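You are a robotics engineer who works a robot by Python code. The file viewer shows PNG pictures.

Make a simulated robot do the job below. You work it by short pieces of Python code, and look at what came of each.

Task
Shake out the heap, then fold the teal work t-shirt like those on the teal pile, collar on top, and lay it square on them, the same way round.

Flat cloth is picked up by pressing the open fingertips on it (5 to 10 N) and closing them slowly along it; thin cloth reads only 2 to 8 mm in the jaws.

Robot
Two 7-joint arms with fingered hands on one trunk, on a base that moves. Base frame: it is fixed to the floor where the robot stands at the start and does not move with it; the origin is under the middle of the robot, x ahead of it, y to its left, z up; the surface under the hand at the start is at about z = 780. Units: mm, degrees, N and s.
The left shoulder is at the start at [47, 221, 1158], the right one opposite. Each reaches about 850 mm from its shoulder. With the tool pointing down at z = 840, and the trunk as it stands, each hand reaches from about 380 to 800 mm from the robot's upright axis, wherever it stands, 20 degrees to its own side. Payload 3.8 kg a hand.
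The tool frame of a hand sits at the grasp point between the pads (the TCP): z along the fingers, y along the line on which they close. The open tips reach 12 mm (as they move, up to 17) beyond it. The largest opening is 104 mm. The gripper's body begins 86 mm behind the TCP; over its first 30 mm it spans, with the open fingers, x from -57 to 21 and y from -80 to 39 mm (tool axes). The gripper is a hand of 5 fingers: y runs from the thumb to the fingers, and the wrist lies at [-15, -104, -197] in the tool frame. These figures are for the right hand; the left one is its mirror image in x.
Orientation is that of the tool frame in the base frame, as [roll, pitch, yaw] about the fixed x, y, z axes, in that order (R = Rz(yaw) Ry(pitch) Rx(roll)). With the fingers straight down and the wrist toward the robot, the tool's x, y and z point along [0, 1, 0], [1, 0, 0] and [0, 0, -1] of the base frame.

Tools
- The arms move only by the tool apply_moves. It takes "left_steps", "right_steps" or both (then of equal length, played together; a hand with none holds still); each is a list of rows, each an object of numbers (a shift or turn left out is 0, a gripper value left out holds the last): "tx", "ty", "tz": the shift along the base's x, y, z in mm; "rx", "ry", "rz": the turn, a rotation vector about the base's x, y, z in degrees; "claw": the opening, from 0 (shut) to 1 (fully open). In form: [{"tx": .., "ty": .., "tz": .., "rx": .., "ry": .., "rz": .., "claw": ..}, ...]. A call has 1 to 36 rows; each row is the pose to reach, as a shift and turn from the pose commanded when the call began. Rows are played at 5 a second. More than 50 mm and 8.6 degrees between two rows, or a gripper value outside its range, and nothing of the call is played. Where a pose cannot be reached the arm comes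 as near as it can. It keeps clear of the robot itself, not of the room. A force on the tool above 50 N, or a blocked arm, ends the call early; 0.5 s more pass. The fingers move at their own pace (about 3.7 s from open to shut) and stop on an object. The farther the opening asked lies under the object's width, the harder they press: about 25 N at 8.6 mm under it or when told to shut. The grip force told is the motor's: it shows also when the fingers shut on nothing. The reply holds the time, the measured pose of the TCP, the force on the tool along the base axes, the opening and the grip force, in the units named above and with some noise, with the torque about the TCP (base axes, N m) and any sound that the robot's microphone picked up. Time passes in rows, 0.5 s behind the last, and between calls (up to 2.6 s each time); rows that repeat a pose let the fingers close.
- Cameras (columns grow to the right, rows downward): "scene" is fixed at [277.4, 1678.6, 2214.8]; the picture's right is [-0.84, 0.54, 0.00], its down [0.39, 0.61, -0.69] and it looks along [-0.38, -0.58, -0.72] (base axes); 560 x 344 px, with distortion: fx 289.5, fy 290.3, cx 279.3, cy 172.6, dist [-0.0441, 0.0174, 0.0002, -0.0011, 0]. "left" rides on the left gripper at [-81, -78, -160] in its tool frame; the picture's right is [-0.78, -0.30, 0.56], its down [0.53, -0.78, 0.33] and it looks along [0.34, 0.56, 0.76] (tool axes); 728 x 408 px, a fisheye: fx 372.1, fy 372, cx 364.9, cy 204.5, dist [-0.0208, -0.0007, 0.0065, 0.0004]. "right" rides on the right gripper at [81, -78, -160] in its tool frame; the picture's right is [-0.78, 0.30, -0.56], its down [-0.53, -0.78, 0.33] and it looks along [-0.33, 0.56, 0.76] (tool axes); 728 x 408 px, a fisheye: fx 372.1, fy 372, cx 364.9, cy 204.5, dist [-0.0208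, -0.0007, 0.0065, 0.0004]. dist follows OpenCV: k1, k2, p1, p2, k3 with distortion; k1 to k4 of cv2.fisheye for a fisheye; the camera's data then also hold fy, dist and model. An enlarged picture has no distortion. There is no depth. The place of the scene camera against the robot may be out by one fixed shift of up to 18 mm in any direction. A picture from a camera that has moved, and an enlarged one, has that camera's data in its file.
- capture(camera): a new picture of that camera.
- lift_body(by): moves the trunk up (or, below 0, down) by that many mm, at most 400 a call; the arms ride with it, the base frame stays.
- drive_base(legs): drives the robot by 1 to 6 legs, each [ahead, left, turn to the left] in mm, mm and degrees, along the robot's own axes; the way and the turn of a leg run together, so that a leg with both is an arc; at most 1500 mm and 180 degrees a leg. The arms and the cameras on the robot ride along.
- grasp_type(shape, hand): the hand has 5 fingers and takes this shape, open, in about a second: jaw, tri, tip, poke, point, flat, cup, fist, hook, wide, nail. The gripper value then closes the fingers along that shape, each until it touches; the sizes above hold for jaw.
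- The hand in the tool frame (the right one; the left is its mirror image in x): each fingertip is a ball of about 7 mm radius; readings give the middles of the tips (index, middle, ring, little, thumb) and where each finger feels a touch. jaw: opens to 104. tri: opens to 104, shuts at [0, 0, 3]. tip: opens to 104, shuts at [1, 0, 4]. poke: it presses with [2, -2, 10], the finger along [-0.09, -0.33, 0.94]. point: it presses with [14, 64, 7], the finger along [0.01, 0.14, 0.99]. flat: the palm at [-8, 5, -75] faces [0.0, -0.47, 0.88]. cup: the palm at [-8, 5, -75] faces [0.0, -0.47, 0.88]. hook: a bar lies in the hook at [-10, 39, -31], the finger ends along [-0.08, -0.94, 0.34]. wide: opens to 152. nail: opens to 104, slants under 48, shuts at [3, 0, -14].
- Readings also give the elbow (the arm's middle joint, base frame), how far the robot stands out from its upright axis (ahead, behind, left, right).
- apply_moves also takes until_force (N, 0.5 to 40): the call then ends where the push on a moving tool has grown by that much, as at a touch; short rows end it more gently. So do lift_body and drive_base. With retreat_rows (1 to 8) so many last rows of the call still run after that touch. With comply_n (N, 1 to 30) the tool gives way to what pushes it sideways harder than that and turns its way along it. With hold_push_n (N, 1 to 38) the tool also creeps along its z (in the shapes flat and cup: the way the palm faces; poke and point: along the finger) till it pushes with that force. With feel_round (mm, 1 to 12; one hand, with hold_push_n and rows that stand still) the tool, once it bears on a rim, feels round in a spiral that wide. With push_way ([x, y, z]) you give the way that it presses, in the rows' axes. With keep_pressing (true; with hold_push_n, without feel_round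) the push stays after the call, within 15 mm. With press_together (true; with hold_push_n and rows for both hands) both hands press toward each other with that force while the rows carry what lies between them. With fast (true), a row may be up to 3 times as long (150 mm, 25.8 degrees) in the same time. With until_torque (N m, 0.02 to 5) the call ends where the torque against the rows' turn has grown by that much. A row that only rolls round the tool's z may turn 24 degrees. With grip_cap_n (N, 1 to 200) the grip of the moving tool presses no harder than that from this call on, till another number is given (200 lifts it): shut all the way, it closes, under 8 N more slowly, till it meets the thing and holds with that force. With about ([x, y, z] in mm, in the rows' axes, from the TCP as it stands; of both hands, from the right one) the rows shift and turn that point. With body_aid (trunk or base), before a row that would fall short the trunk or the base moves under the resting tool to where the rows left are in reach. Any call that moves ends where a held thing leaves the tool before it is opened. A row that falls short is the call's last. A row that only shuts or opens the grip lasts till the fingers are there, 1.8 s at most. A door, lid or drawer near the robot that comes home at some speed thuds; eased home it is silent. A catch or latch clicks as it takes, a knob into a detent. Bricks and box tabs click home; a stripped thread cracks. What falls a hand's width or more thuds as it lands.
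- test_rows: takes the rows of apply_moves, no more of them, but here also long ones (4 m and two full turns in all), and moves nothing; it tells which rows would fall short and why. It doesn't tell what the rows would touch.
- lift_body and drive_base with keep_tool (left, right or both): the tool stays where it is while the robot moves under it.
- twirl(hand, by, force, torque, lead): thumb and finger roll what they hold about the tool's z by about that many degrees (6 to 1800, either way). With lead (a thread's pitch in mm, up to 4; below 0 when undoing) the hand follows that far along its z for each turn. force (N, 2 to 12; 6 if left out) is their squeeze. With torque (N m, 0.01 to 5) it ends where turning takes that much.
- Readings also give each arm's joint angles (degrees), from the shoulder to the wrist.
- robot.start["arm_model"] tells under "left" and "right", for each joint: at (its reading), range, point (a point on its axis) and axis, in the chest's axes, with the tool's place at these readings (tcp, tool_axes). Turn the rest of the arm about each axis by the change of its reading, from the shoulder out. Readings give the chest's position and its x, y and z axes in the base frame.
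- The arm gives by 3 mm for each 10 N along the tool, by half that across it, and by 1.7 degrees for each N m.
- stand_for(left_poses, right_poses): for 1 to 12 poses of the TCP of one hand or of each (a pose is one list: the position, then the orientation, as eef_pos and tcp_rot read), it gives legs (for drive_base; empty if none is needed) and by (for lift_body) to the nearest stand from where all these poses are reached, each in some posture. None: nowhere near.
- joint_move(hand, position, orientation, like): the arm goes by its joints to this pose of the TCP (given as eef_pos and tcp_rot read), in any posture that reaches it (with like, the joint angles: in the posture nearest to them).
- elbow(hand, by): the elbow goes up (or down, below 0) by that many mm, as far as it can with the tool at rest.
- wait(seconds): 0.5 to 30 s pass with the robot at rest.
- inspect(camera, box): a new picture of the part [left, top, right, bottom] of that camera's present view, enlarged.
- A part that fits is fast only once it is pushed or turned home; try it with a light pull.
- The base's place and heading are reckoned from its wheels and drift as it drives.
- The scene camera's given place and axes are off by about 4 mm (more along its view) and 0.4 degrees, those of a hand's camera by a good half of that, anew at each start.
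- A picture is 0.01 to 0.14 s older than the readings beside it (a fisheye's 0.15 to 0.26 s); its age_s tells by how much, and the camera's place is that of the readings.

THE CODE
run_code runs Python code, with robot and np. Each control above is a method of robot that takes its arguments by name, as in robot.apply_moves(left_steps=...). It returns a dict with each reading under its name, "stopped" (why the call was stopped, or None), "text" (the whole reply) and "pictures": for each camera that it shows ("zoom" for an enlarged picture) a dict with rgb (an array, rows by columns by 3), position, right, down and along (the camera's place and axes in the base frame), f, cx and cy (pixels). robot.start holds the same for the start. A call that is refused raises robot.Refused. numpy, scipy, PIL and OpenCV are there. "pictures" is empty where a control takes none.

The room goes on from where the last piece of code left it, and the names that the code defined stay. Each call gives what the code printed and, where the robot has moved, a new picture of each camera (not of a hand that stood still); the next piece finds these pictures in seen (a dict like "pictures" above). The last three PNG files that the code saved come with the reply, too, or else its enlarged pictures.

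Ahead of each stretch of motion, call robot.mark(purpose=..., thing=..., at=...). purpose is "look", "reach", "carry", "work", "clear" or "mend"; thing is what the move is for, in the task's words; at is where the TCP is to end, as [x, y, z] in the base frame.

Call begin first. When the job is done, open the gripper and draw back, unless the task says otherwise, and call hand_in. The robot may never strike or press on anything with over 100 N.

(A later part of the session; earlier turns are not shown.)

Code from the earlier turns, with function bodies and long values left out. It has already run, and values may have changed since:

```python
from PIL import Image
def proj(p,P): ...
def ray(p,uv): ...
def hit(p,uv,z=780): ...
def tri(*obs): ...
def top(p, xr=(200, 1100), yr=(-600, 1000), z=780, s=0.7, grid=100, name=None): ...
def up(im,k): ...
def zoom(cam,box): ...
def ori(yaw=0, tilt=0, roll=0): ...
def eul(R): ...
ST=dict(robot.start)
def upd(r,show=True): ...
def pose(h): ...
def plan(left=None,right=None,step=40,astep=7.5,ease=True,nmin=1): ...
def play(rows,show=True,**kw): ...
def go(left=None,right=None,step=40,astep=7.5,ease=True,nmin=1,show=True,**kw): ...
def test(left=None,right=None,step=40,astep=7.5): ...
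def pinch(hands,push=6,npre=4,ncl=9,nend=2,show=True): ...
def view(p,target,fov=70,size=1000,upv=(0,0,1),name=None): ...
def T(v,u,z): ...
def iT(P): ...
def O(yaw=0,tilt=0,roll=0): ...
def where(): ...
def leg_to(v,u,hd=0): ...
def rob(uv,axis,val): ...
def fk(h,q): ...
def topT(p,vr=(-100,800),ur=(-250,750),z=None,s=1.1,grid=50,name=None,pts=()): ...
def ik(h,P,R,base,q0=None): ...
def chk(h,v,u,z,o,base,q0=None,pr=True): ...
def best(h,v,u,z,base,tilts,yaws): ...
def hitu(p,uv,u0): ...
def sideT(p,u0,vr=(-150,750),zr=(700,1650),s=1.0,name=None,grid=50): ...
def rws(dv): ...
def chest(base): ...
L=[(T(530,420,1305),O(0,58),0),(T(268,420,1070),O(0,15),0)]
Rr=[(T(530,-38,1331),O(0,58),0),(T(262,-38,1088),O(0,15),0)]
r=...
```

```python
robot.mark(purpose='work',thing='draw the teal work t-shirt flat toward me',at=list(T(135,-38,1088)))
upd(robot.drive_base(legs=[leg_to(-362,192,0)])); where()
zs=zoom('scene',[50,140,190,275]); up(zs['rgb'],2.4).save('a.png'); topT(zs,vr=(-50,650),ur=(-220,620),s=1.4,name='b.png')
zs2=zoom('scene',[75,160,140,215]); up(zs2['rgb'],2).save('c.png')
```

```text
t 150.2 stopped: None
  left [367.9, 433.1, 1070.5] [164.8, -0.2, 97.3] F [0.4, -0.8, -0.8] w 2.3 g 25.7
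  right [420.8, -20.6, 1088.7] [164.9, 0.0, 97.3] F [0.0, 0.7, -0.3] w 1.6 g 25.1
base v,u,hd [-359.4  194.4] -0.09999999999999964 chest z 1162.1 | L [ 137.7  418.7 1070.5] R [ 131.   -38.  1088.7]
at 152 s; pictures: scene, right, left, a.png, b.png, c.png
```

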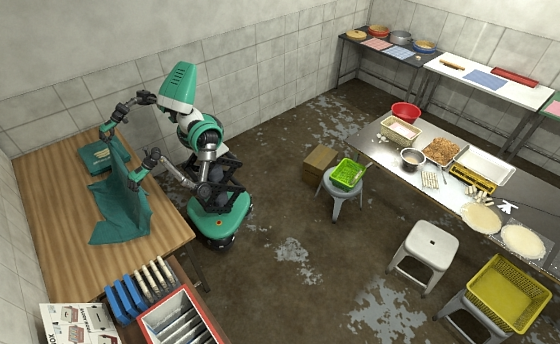

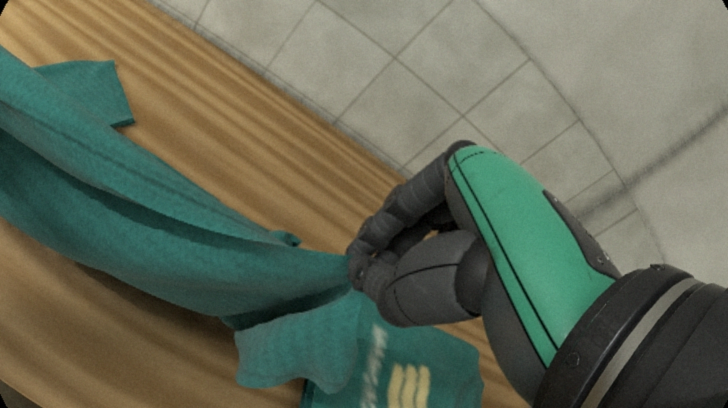

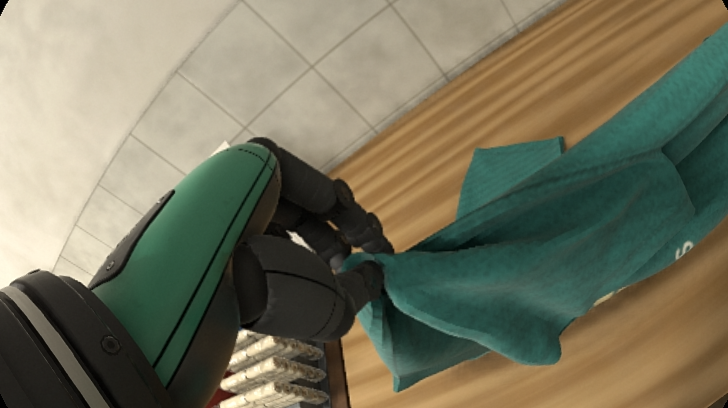

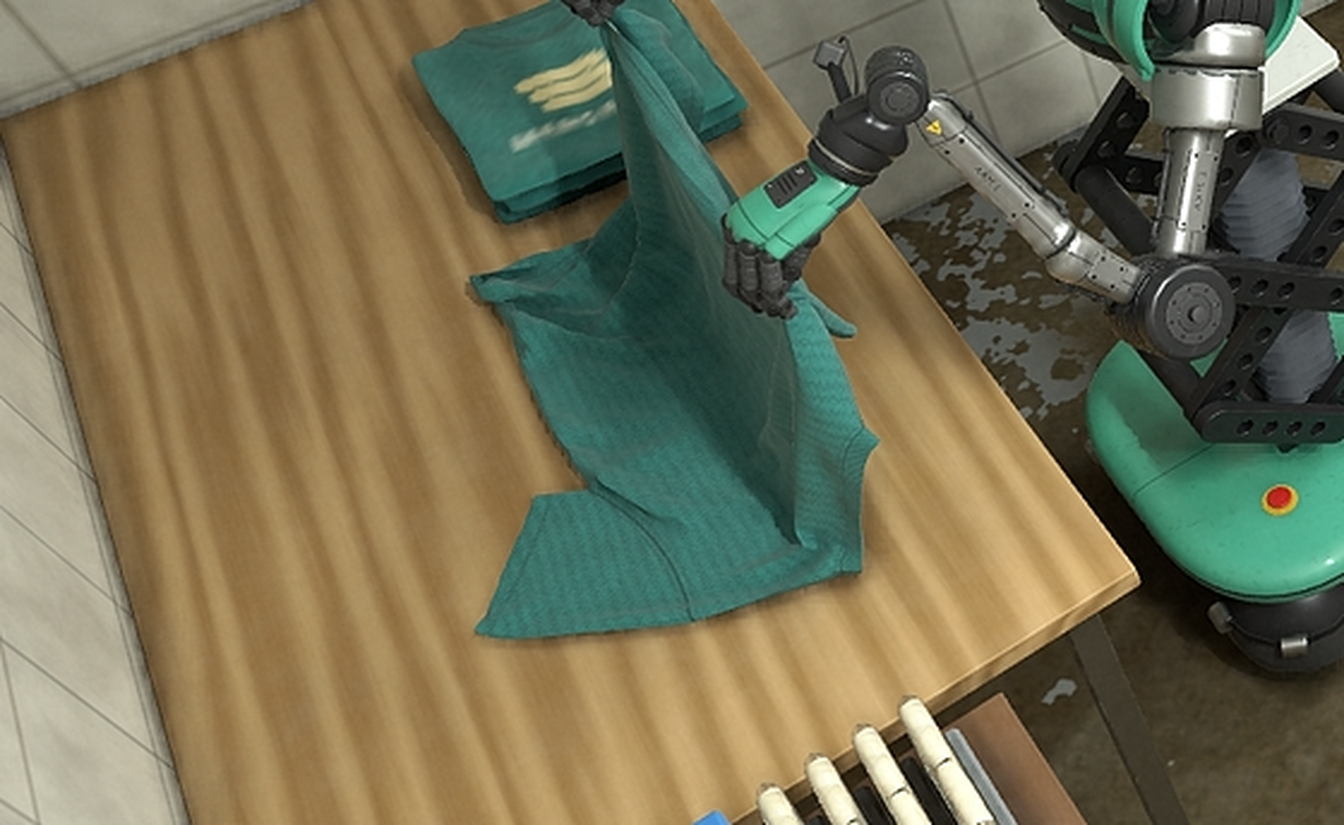

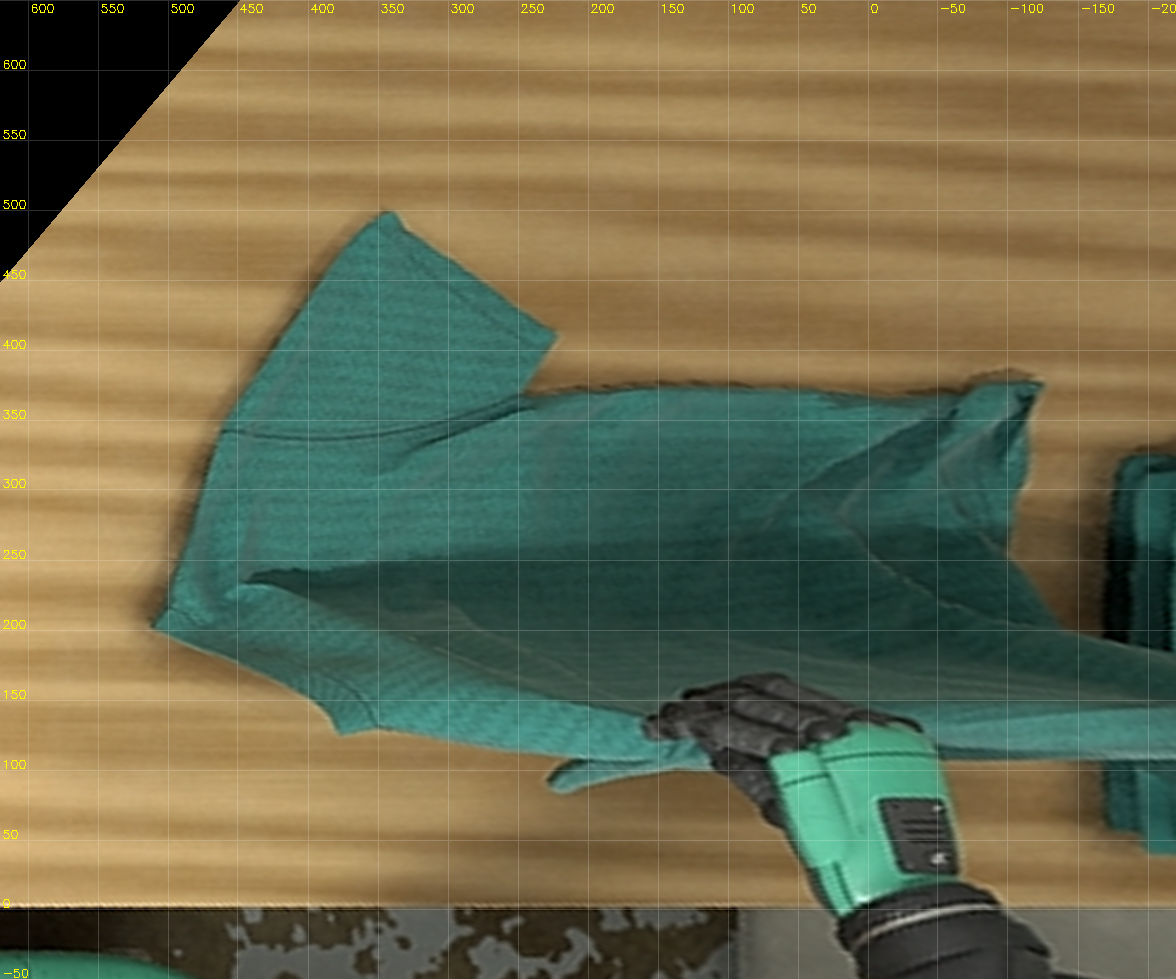

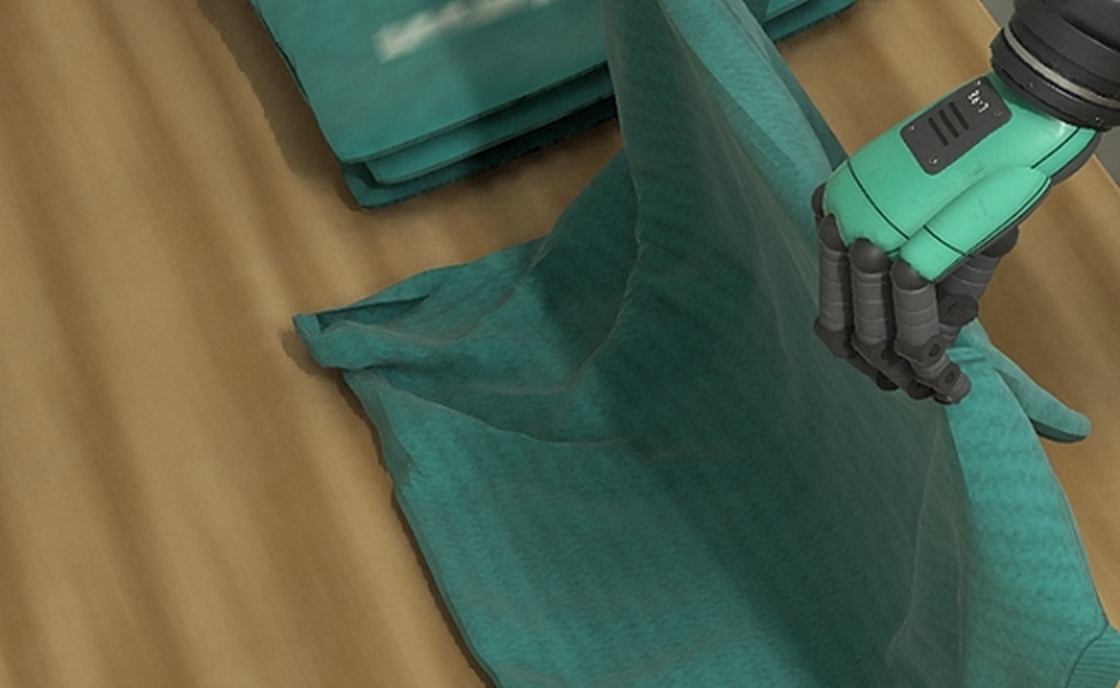

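```python
L=[(T(75,419,975),O(-6,-3),0),(T(32,419,918),O(-10,-14),0),(T(24,418,880),O(-10,-16),0)]
Rr=[(T(66,-38,990),O(6,-3),0),(T(24,-38,932),O(10,-14),0),(T(18,-38,892),O(10,-16),0)]
r=test(L,Rr,step=18)
if 'every row is in reach' in r['text']:
    robot.mark(purpose='work',thing='fold the near side of the teal work t-shirt over',at=list(T(80,-38,812)))
    r=go(L,Rr,step=18); where(); print(ST['left_joint angles'],ST['right_joint angles'])
    zs=zoom('scene',[70,150,190,260]); up(zs['rgb'],2.4).save('a.png'); topT(zs,vr=(-100,550),ur=(-220,620),s=1.4,name='b.png')
```

```text
15 rows: every row is in reach
left fingertips at the last pose, as now bent (base frame): [[264.0, 409.0, 873.0], [262.0, 429.0, 875.0], [259.0, 445.0, 878.0], [265.0, 460.0, 890.0], [256.0, 418.0, 880.0]]
right fingertips at the last pose, as now bent (base frame): [[316.0, -31.0, 884.0], [318.0, -45.0, 888.0], [320.0, -60.0, 891.0], [330.0, -73.0, 902.0], [310.0, -35.0, 891.0]]
t 156.2 stopped: None
  left [254.7, 418.2, 880.1] [-164.2, -0.1, 87.4] F [0.5, 0.2, -0.8] w 2.3 g 25.3
  right [308.4, -35.0, 892.2] [-164.0, 0.1, 107.4] F [0.3, 0.4, -0.1] w 1.6 g 25.0
  | left joints allow a turn about the tool's z of: [210.0, -120.0] | right joints allow a turn about the tool's z of: [130.0, -210.0]
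base v,u,hd [-359.3  194.5] -0.09999999999999964 chest z 1161.7 | L [ 23.6 418.7 880.1] R [ 17.6 -37.6 892.2]
[17.6, 53.1, -14.3, 133.9, 48.8, -95.5, 32.8] [59.4, 79.1, -60.0, 135.3, 64.8, -74.7, 46.5]
at 156 s; pictures: scene, right, left, a.png, b.png
```

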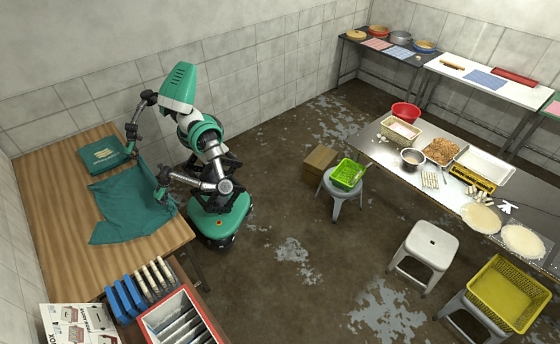

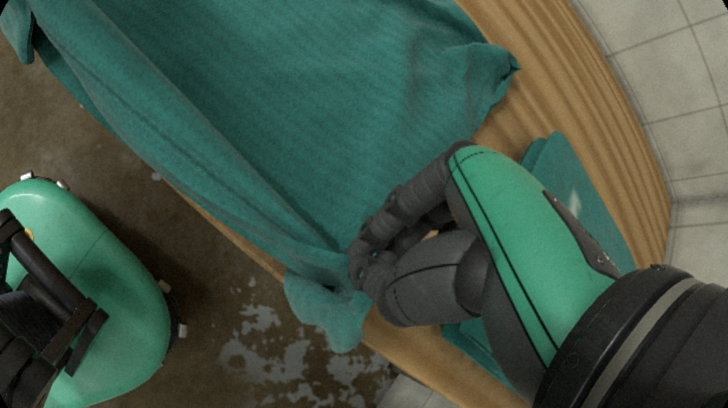

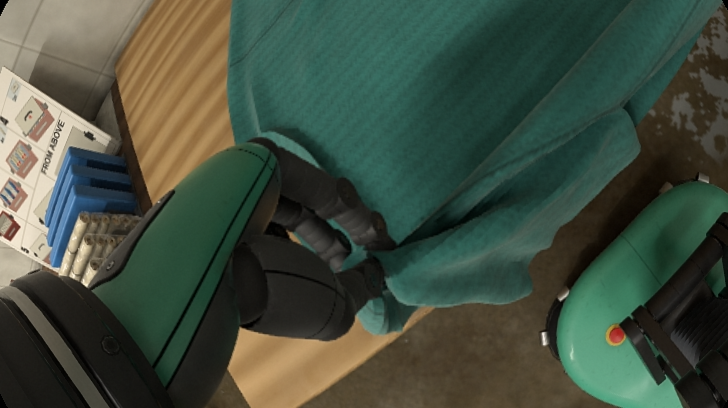

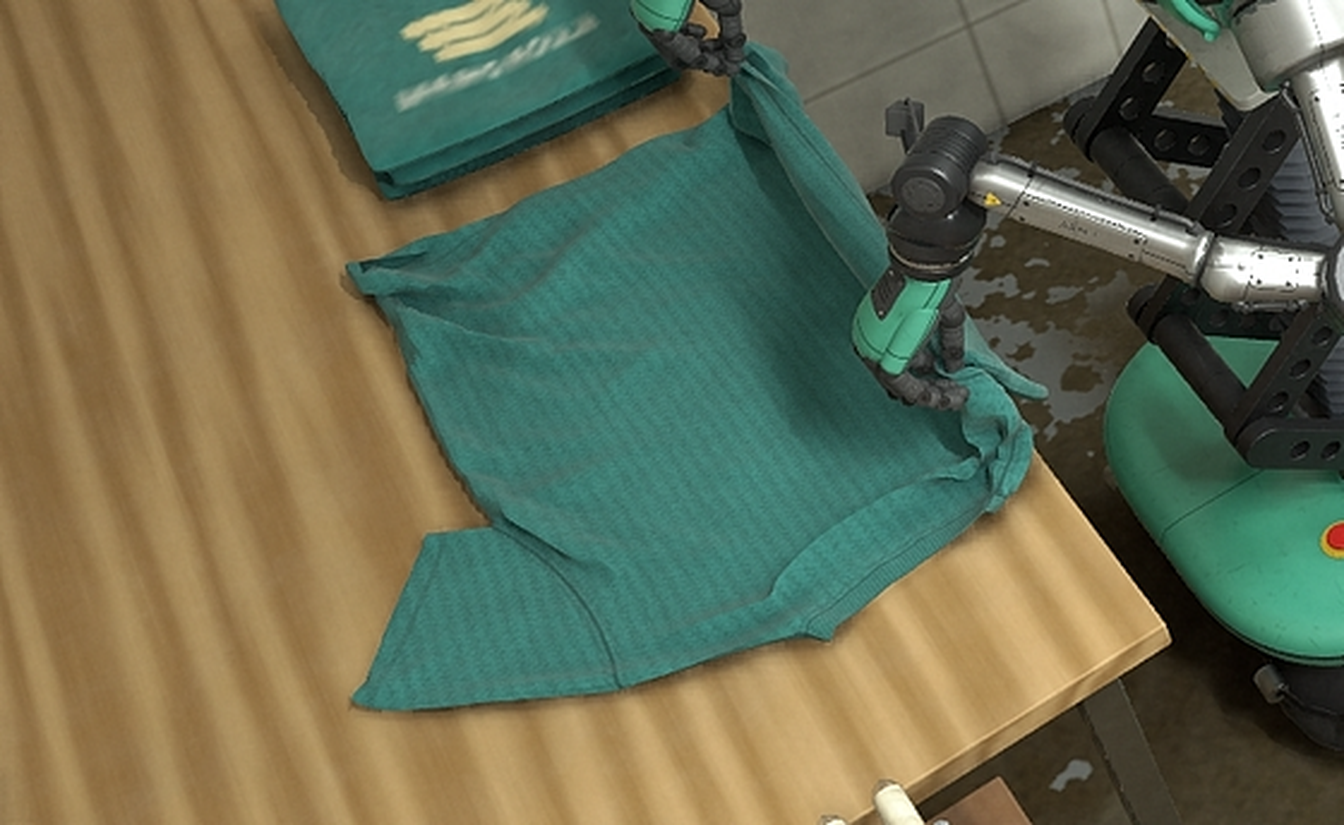

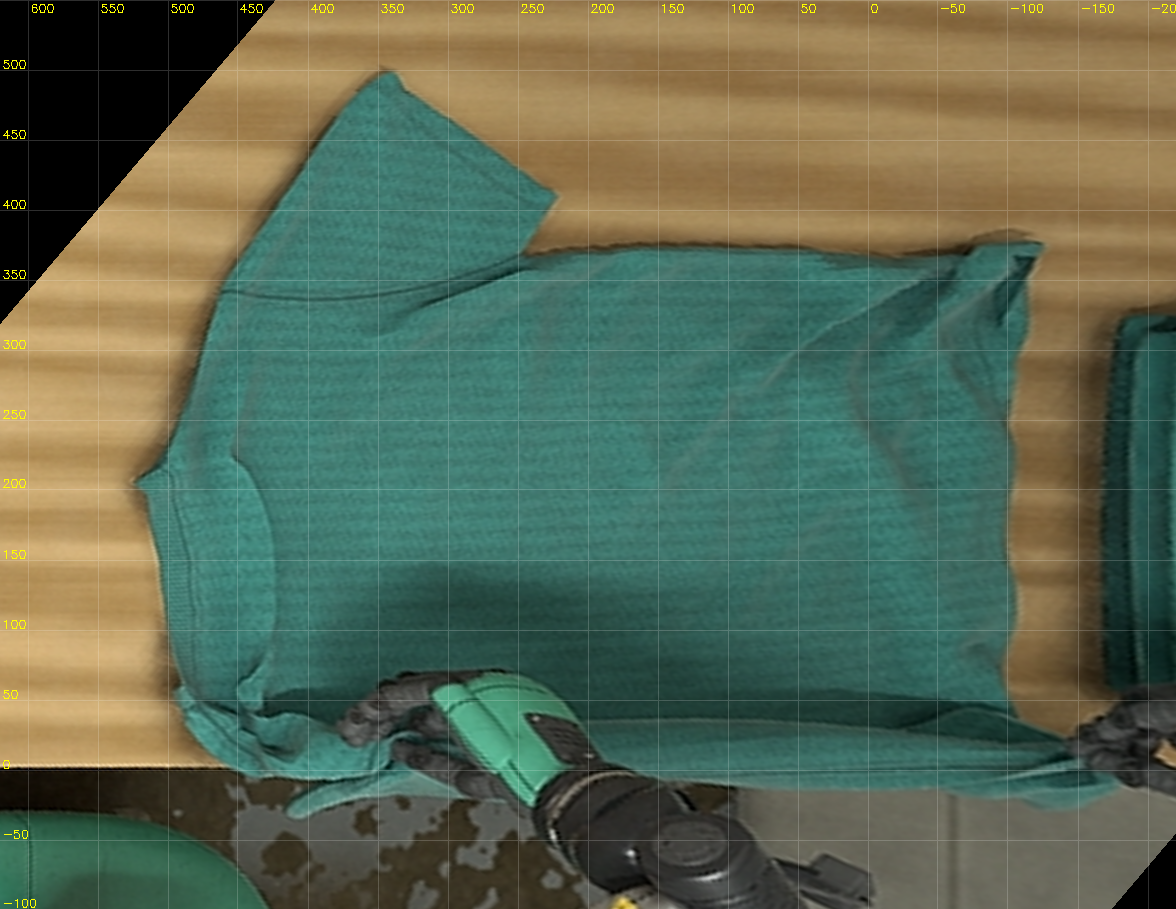

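```python
L=[(T(32,422,850),O(-6,-17),0),(T(62,425,812),O(-2,-18),0)]
Rr=[(T(36,-34,860),O(6,-17),0),(T(76,-31,812),O(2,-18),0)]
r=go(L,Rr,step=14); where()
zs=zoom('scene',[90,155,190,250]); up(zs['rgb'],2.4).save('a.png'); topT(zs,vr=(-100,350),ur=(-220,620),s=1.5,name='b.png')
zr=zoom('right',[0,0,500,408]); zl=zoom('left',[230,0,728,408])
topT([zr,zl],vr=(-100,350),ur=(-220,620),z=795,s=1.5,name='c.png');
```

```text
t 158.7 stopped: None
  left [292.0, 429.3, 812.4] [-161.8, -0.1, 95.5] F [0.1, -0.1, -0.8] w 2.3 g 25.5
  right [365.5, -20.7, 811.8] [-162.3, -0.2, 99.5] F [0.0, 0.2, 0.0] w 1.6 g 24.8
  | left joints allow a turn about the tool's z of: [200.0, -40.0] | right joints allow a turn about the tool's z of: [130.0, -200.0]
base v,u,hd [-359.2  194.4] -0.09999999999999964 chest z 1161.7 | L [ 62.  424.8 812.4] R [ 76.1 -30.9 811.8]
at 159 s; pictures: scene, right, left, a.png, b.png, c.png
```

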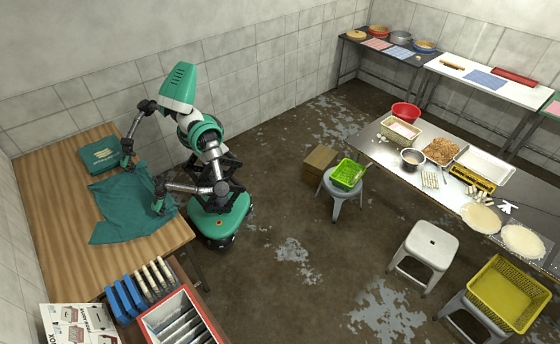

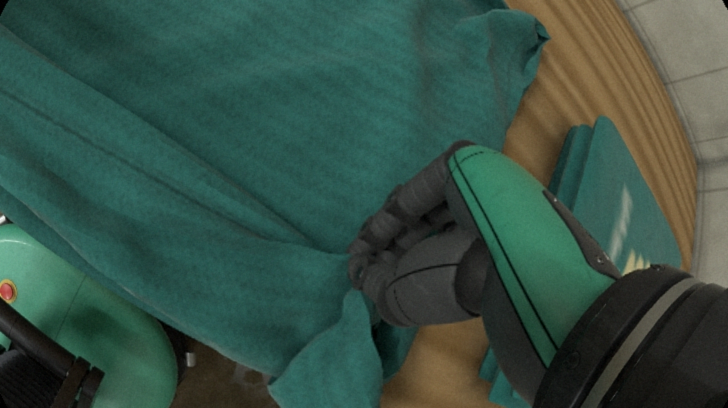

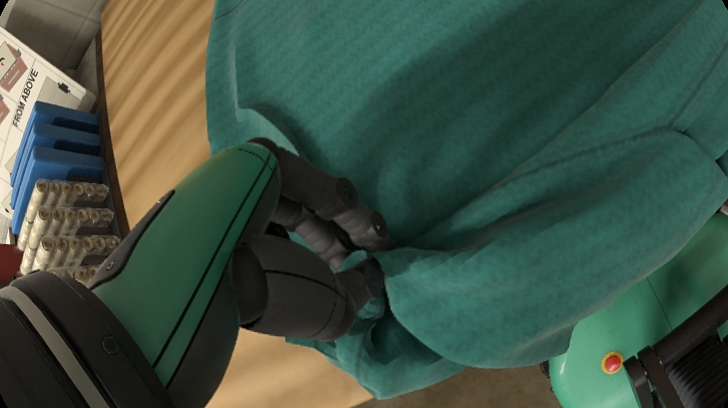

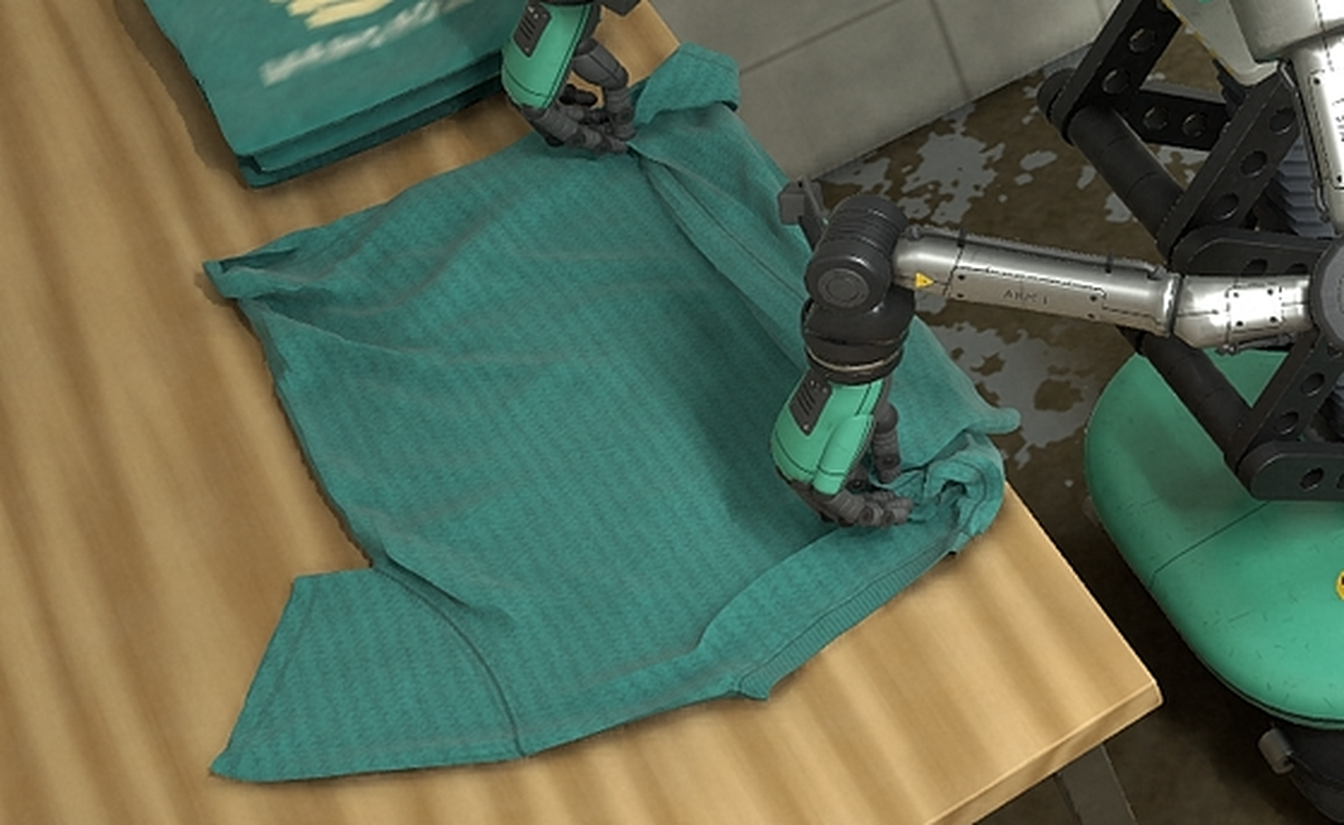

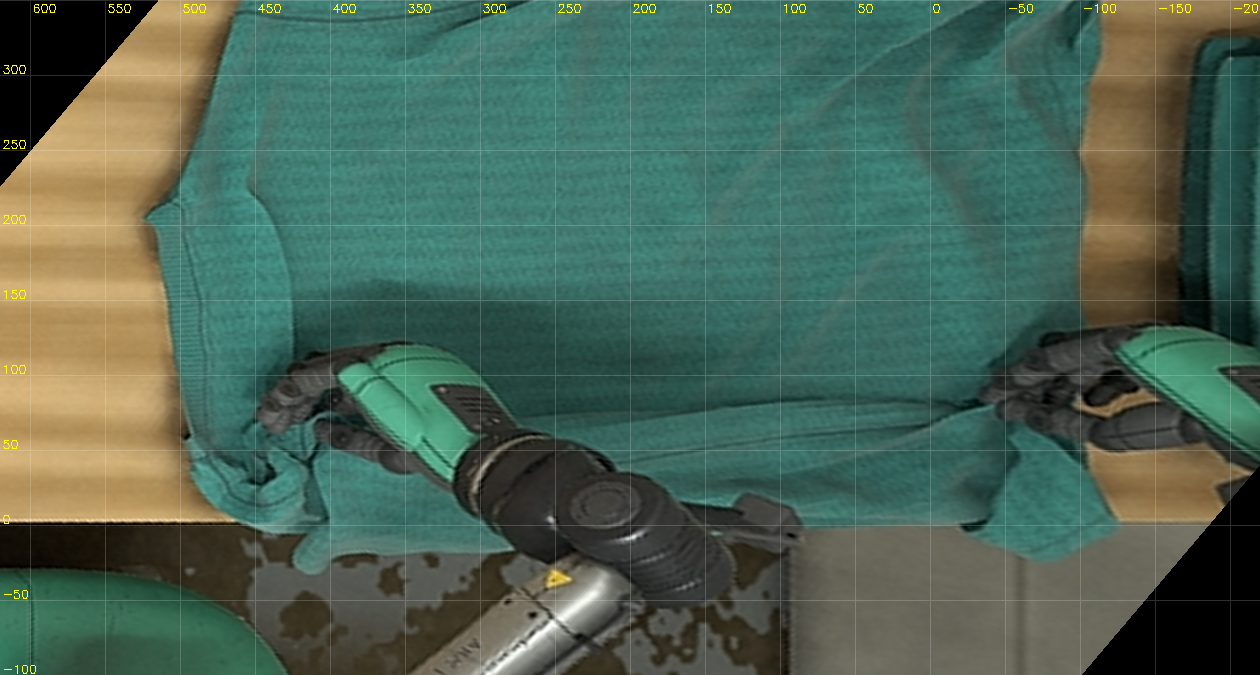

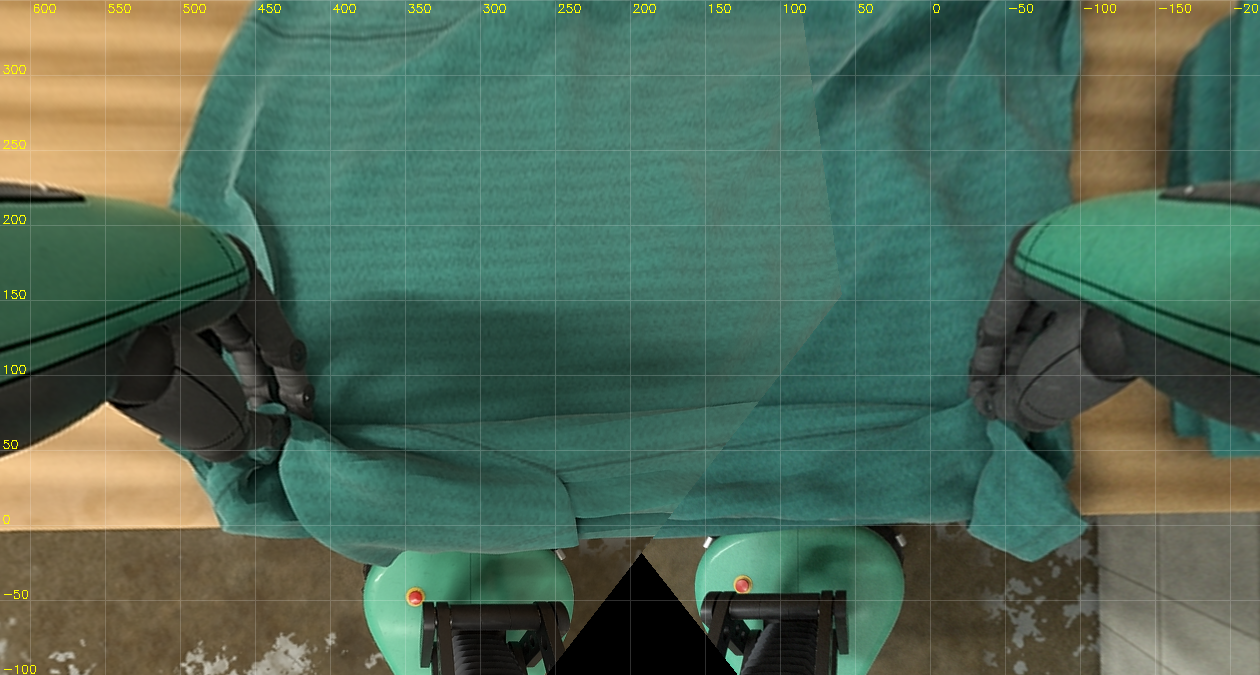

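```python
L=[(T(110,428,835),O(-2,-10),0),(T(168,430,818),O(0,-8),0)]
Rr=[(T(105,-28,828),O(2,-12),0),(T(140,-26,815),O(0,-12),0)]
robot.mark(purpose='work',thing='draw the near sleeve of the teal work t-shirt onto the table',at=list(T(168,430,818)))
r=go(L,Rr,step=18); where()
zs=zoom('scene',[90,155,190,250]); up(zs['rgb'],2.4).save('a.png')
zr=zoom('right',[0,200,500,408]); zl=zoom('left',[230,200,728,408])
topT([zr,zl],vr=(-100,350),ur=(-220,620),z=795,s=1.5,name='c.png'); topT(zs,vr=(-100,350),ur=(-220,620),s=1.5,name='b.png');
```

```text
t 160.9 stopped: None
  left [396.4, 448.2, 817.6] [-171.8, 0.2, 97.3] F [0.1, -0.1, -0.9] w 2.3 g 25.0
  right [428.0, -7.5, 815.1] [-167.9, 0.3, 97.6] F [-0.1, 0.6, -0.1] w 1.6 g 25.6
  | left joints allow a turn about the tool's z of: [140.0, -60.0] | right joints allow a turn about the tool's z of: [150.0, -150.0]
base v,u,hd [-359.2  194.4] -0.09999999999999964 chest z 1161.6 | L [168.  430.  817.6] R [139.8 -26.  815.1]
at 162 s; pictures: scene, right, left, a.png, c.png, b.png
```

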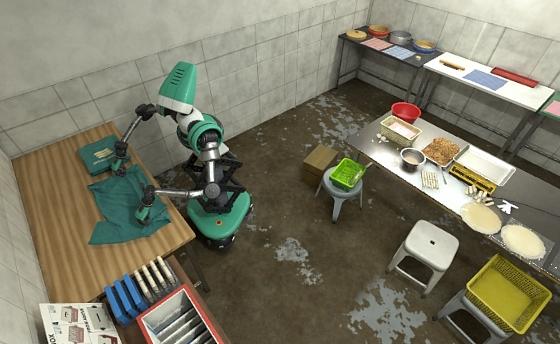

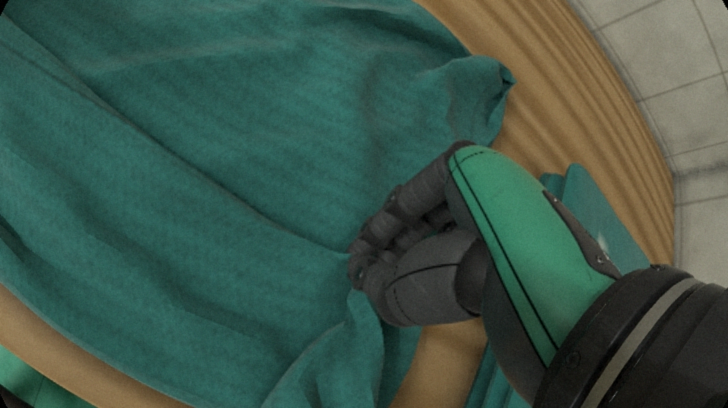

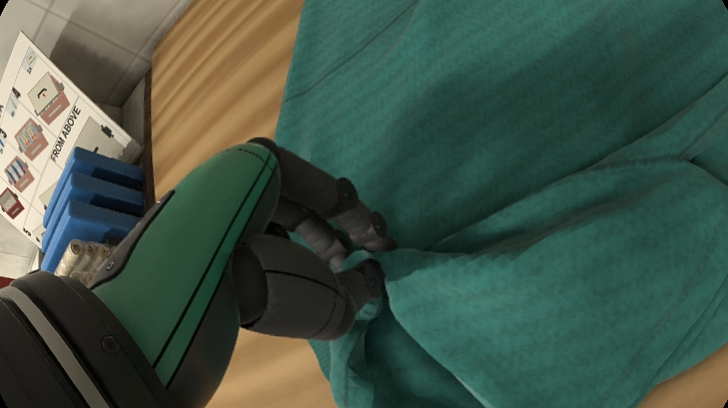

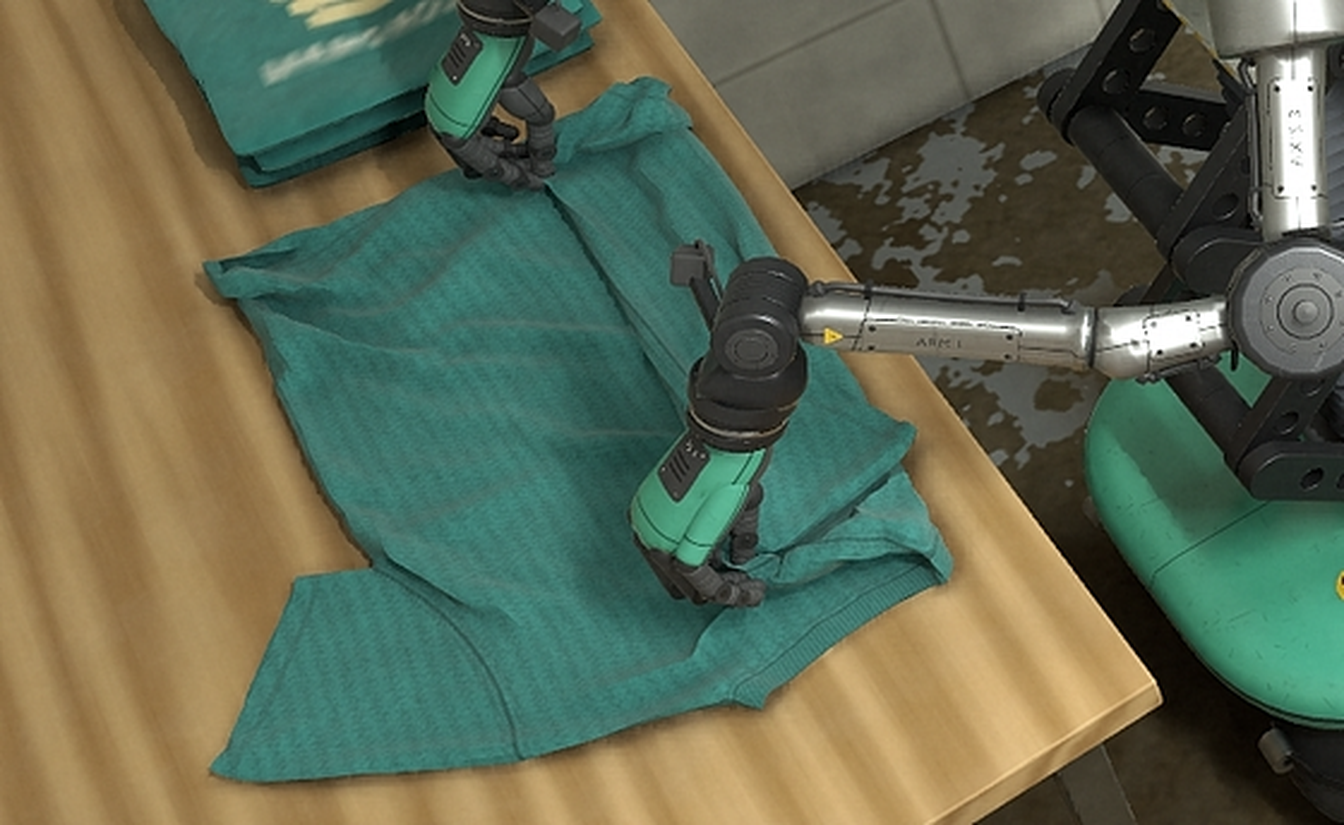

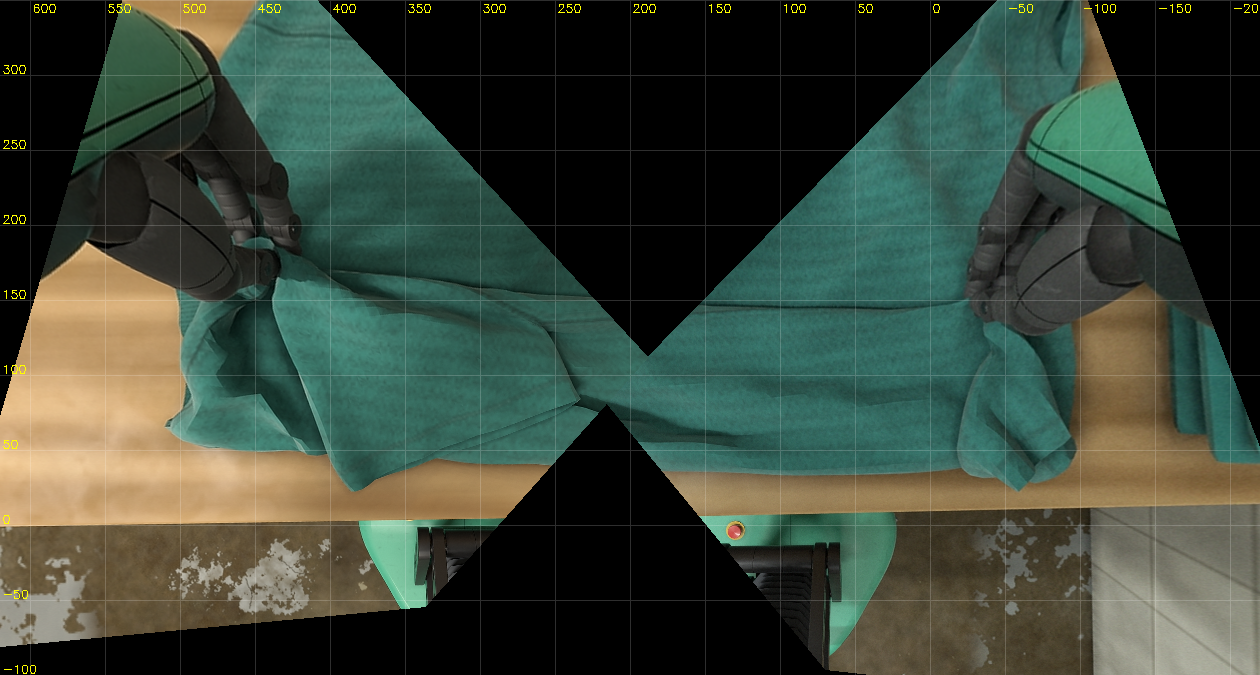

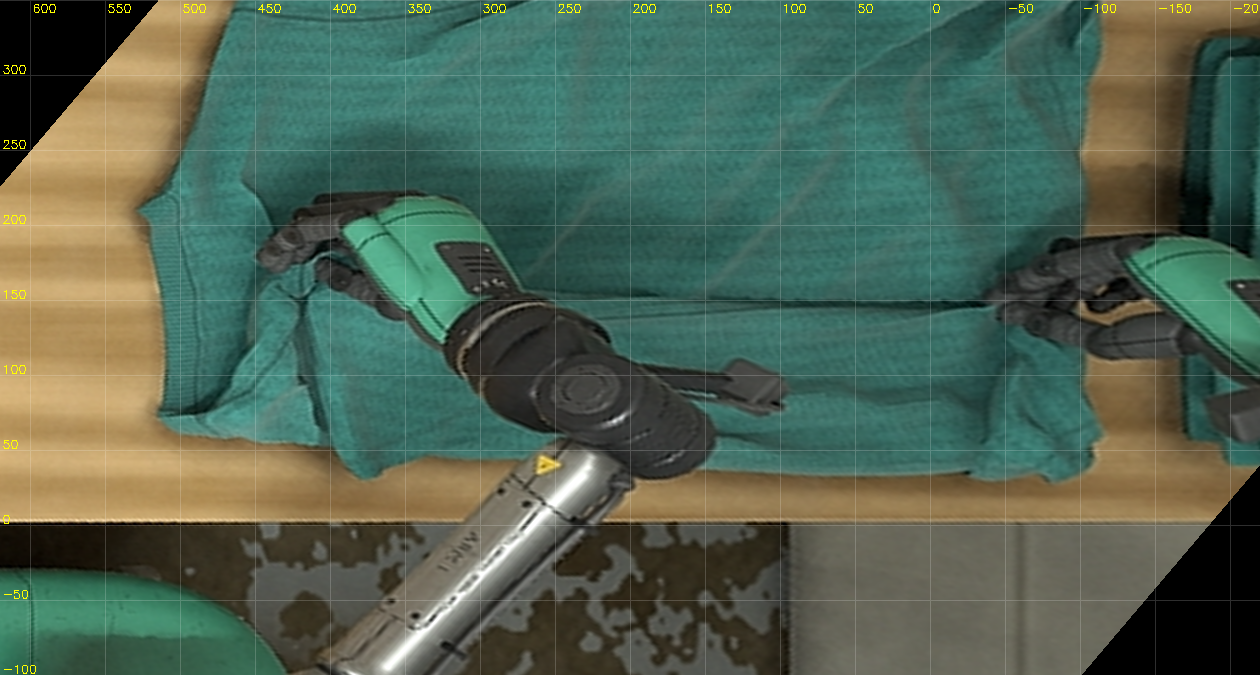

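```python
robot.mark(purpose='reach',thing='near sleeve end and hem corner of the teal work t-shirt',at=list(T(42,385,860)))
play(plan([(T(167,430,815),None,.18),(T(166,430,818),None,.36)],[(T(139,-26,812),None,.18),(T(138,-26,815),None,.36)],step=3,ease=False,nmin=3),show=False)
L=[(T(150,425,870),O(-3,-5),.42),(T(60,388,872),O(-8,0),.44)]
Rr=[(T(125,-30,870),O(3,-6),.42),(T(60,-52,872),O(8,0),.44)]
r=go(L,Rr,step=25); where()
zs=zoom('scene',[90,155,190,250]); topT(zs,vr=(-100,350),ur=(-220,620),s=1.5,name='a.png')
zr=zoom('right',[200,150,480,408]); zl=zoom('left',[250,150,530,408])
up(zr['rgb'],1.5).save('b.png'); 
Image.fromarray(np.hstack([topT(zl,vr=(-20,160),ur=(300,480),z=795,s=4,grid=20),topT(zr,vr=(-20,160),ur=(-140,40),z=800,s=4,grid=20)])).save('c.png')
```

```text
t 165.5 stopped: None
  left [294.7, 392.3, 871.5] [180.0, -0.3, 90.0] F [0.1, 0.5, -0.9] w 45.2 g 0.0
  right [351.2, -43.5, 872.2] [-179.7, -0.1, 105.7] F [0.4, 0.1, 0.1] w 45.6 g 0.1
  | left joints allow a turn about the tool's z of: [220.0, -40.0] | right joints allow a turn about the tool's z of: [110.0, -220.0]
base v,u,hd [-359.2  194.4] -0.09999999999999964 chest z 1161.6 | L [ 59.8 387.8 871.5] R [ 59.  -51.6 872.2]
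at 165 s; pictures: scene, right, left, a.png, b.png, c.png
```

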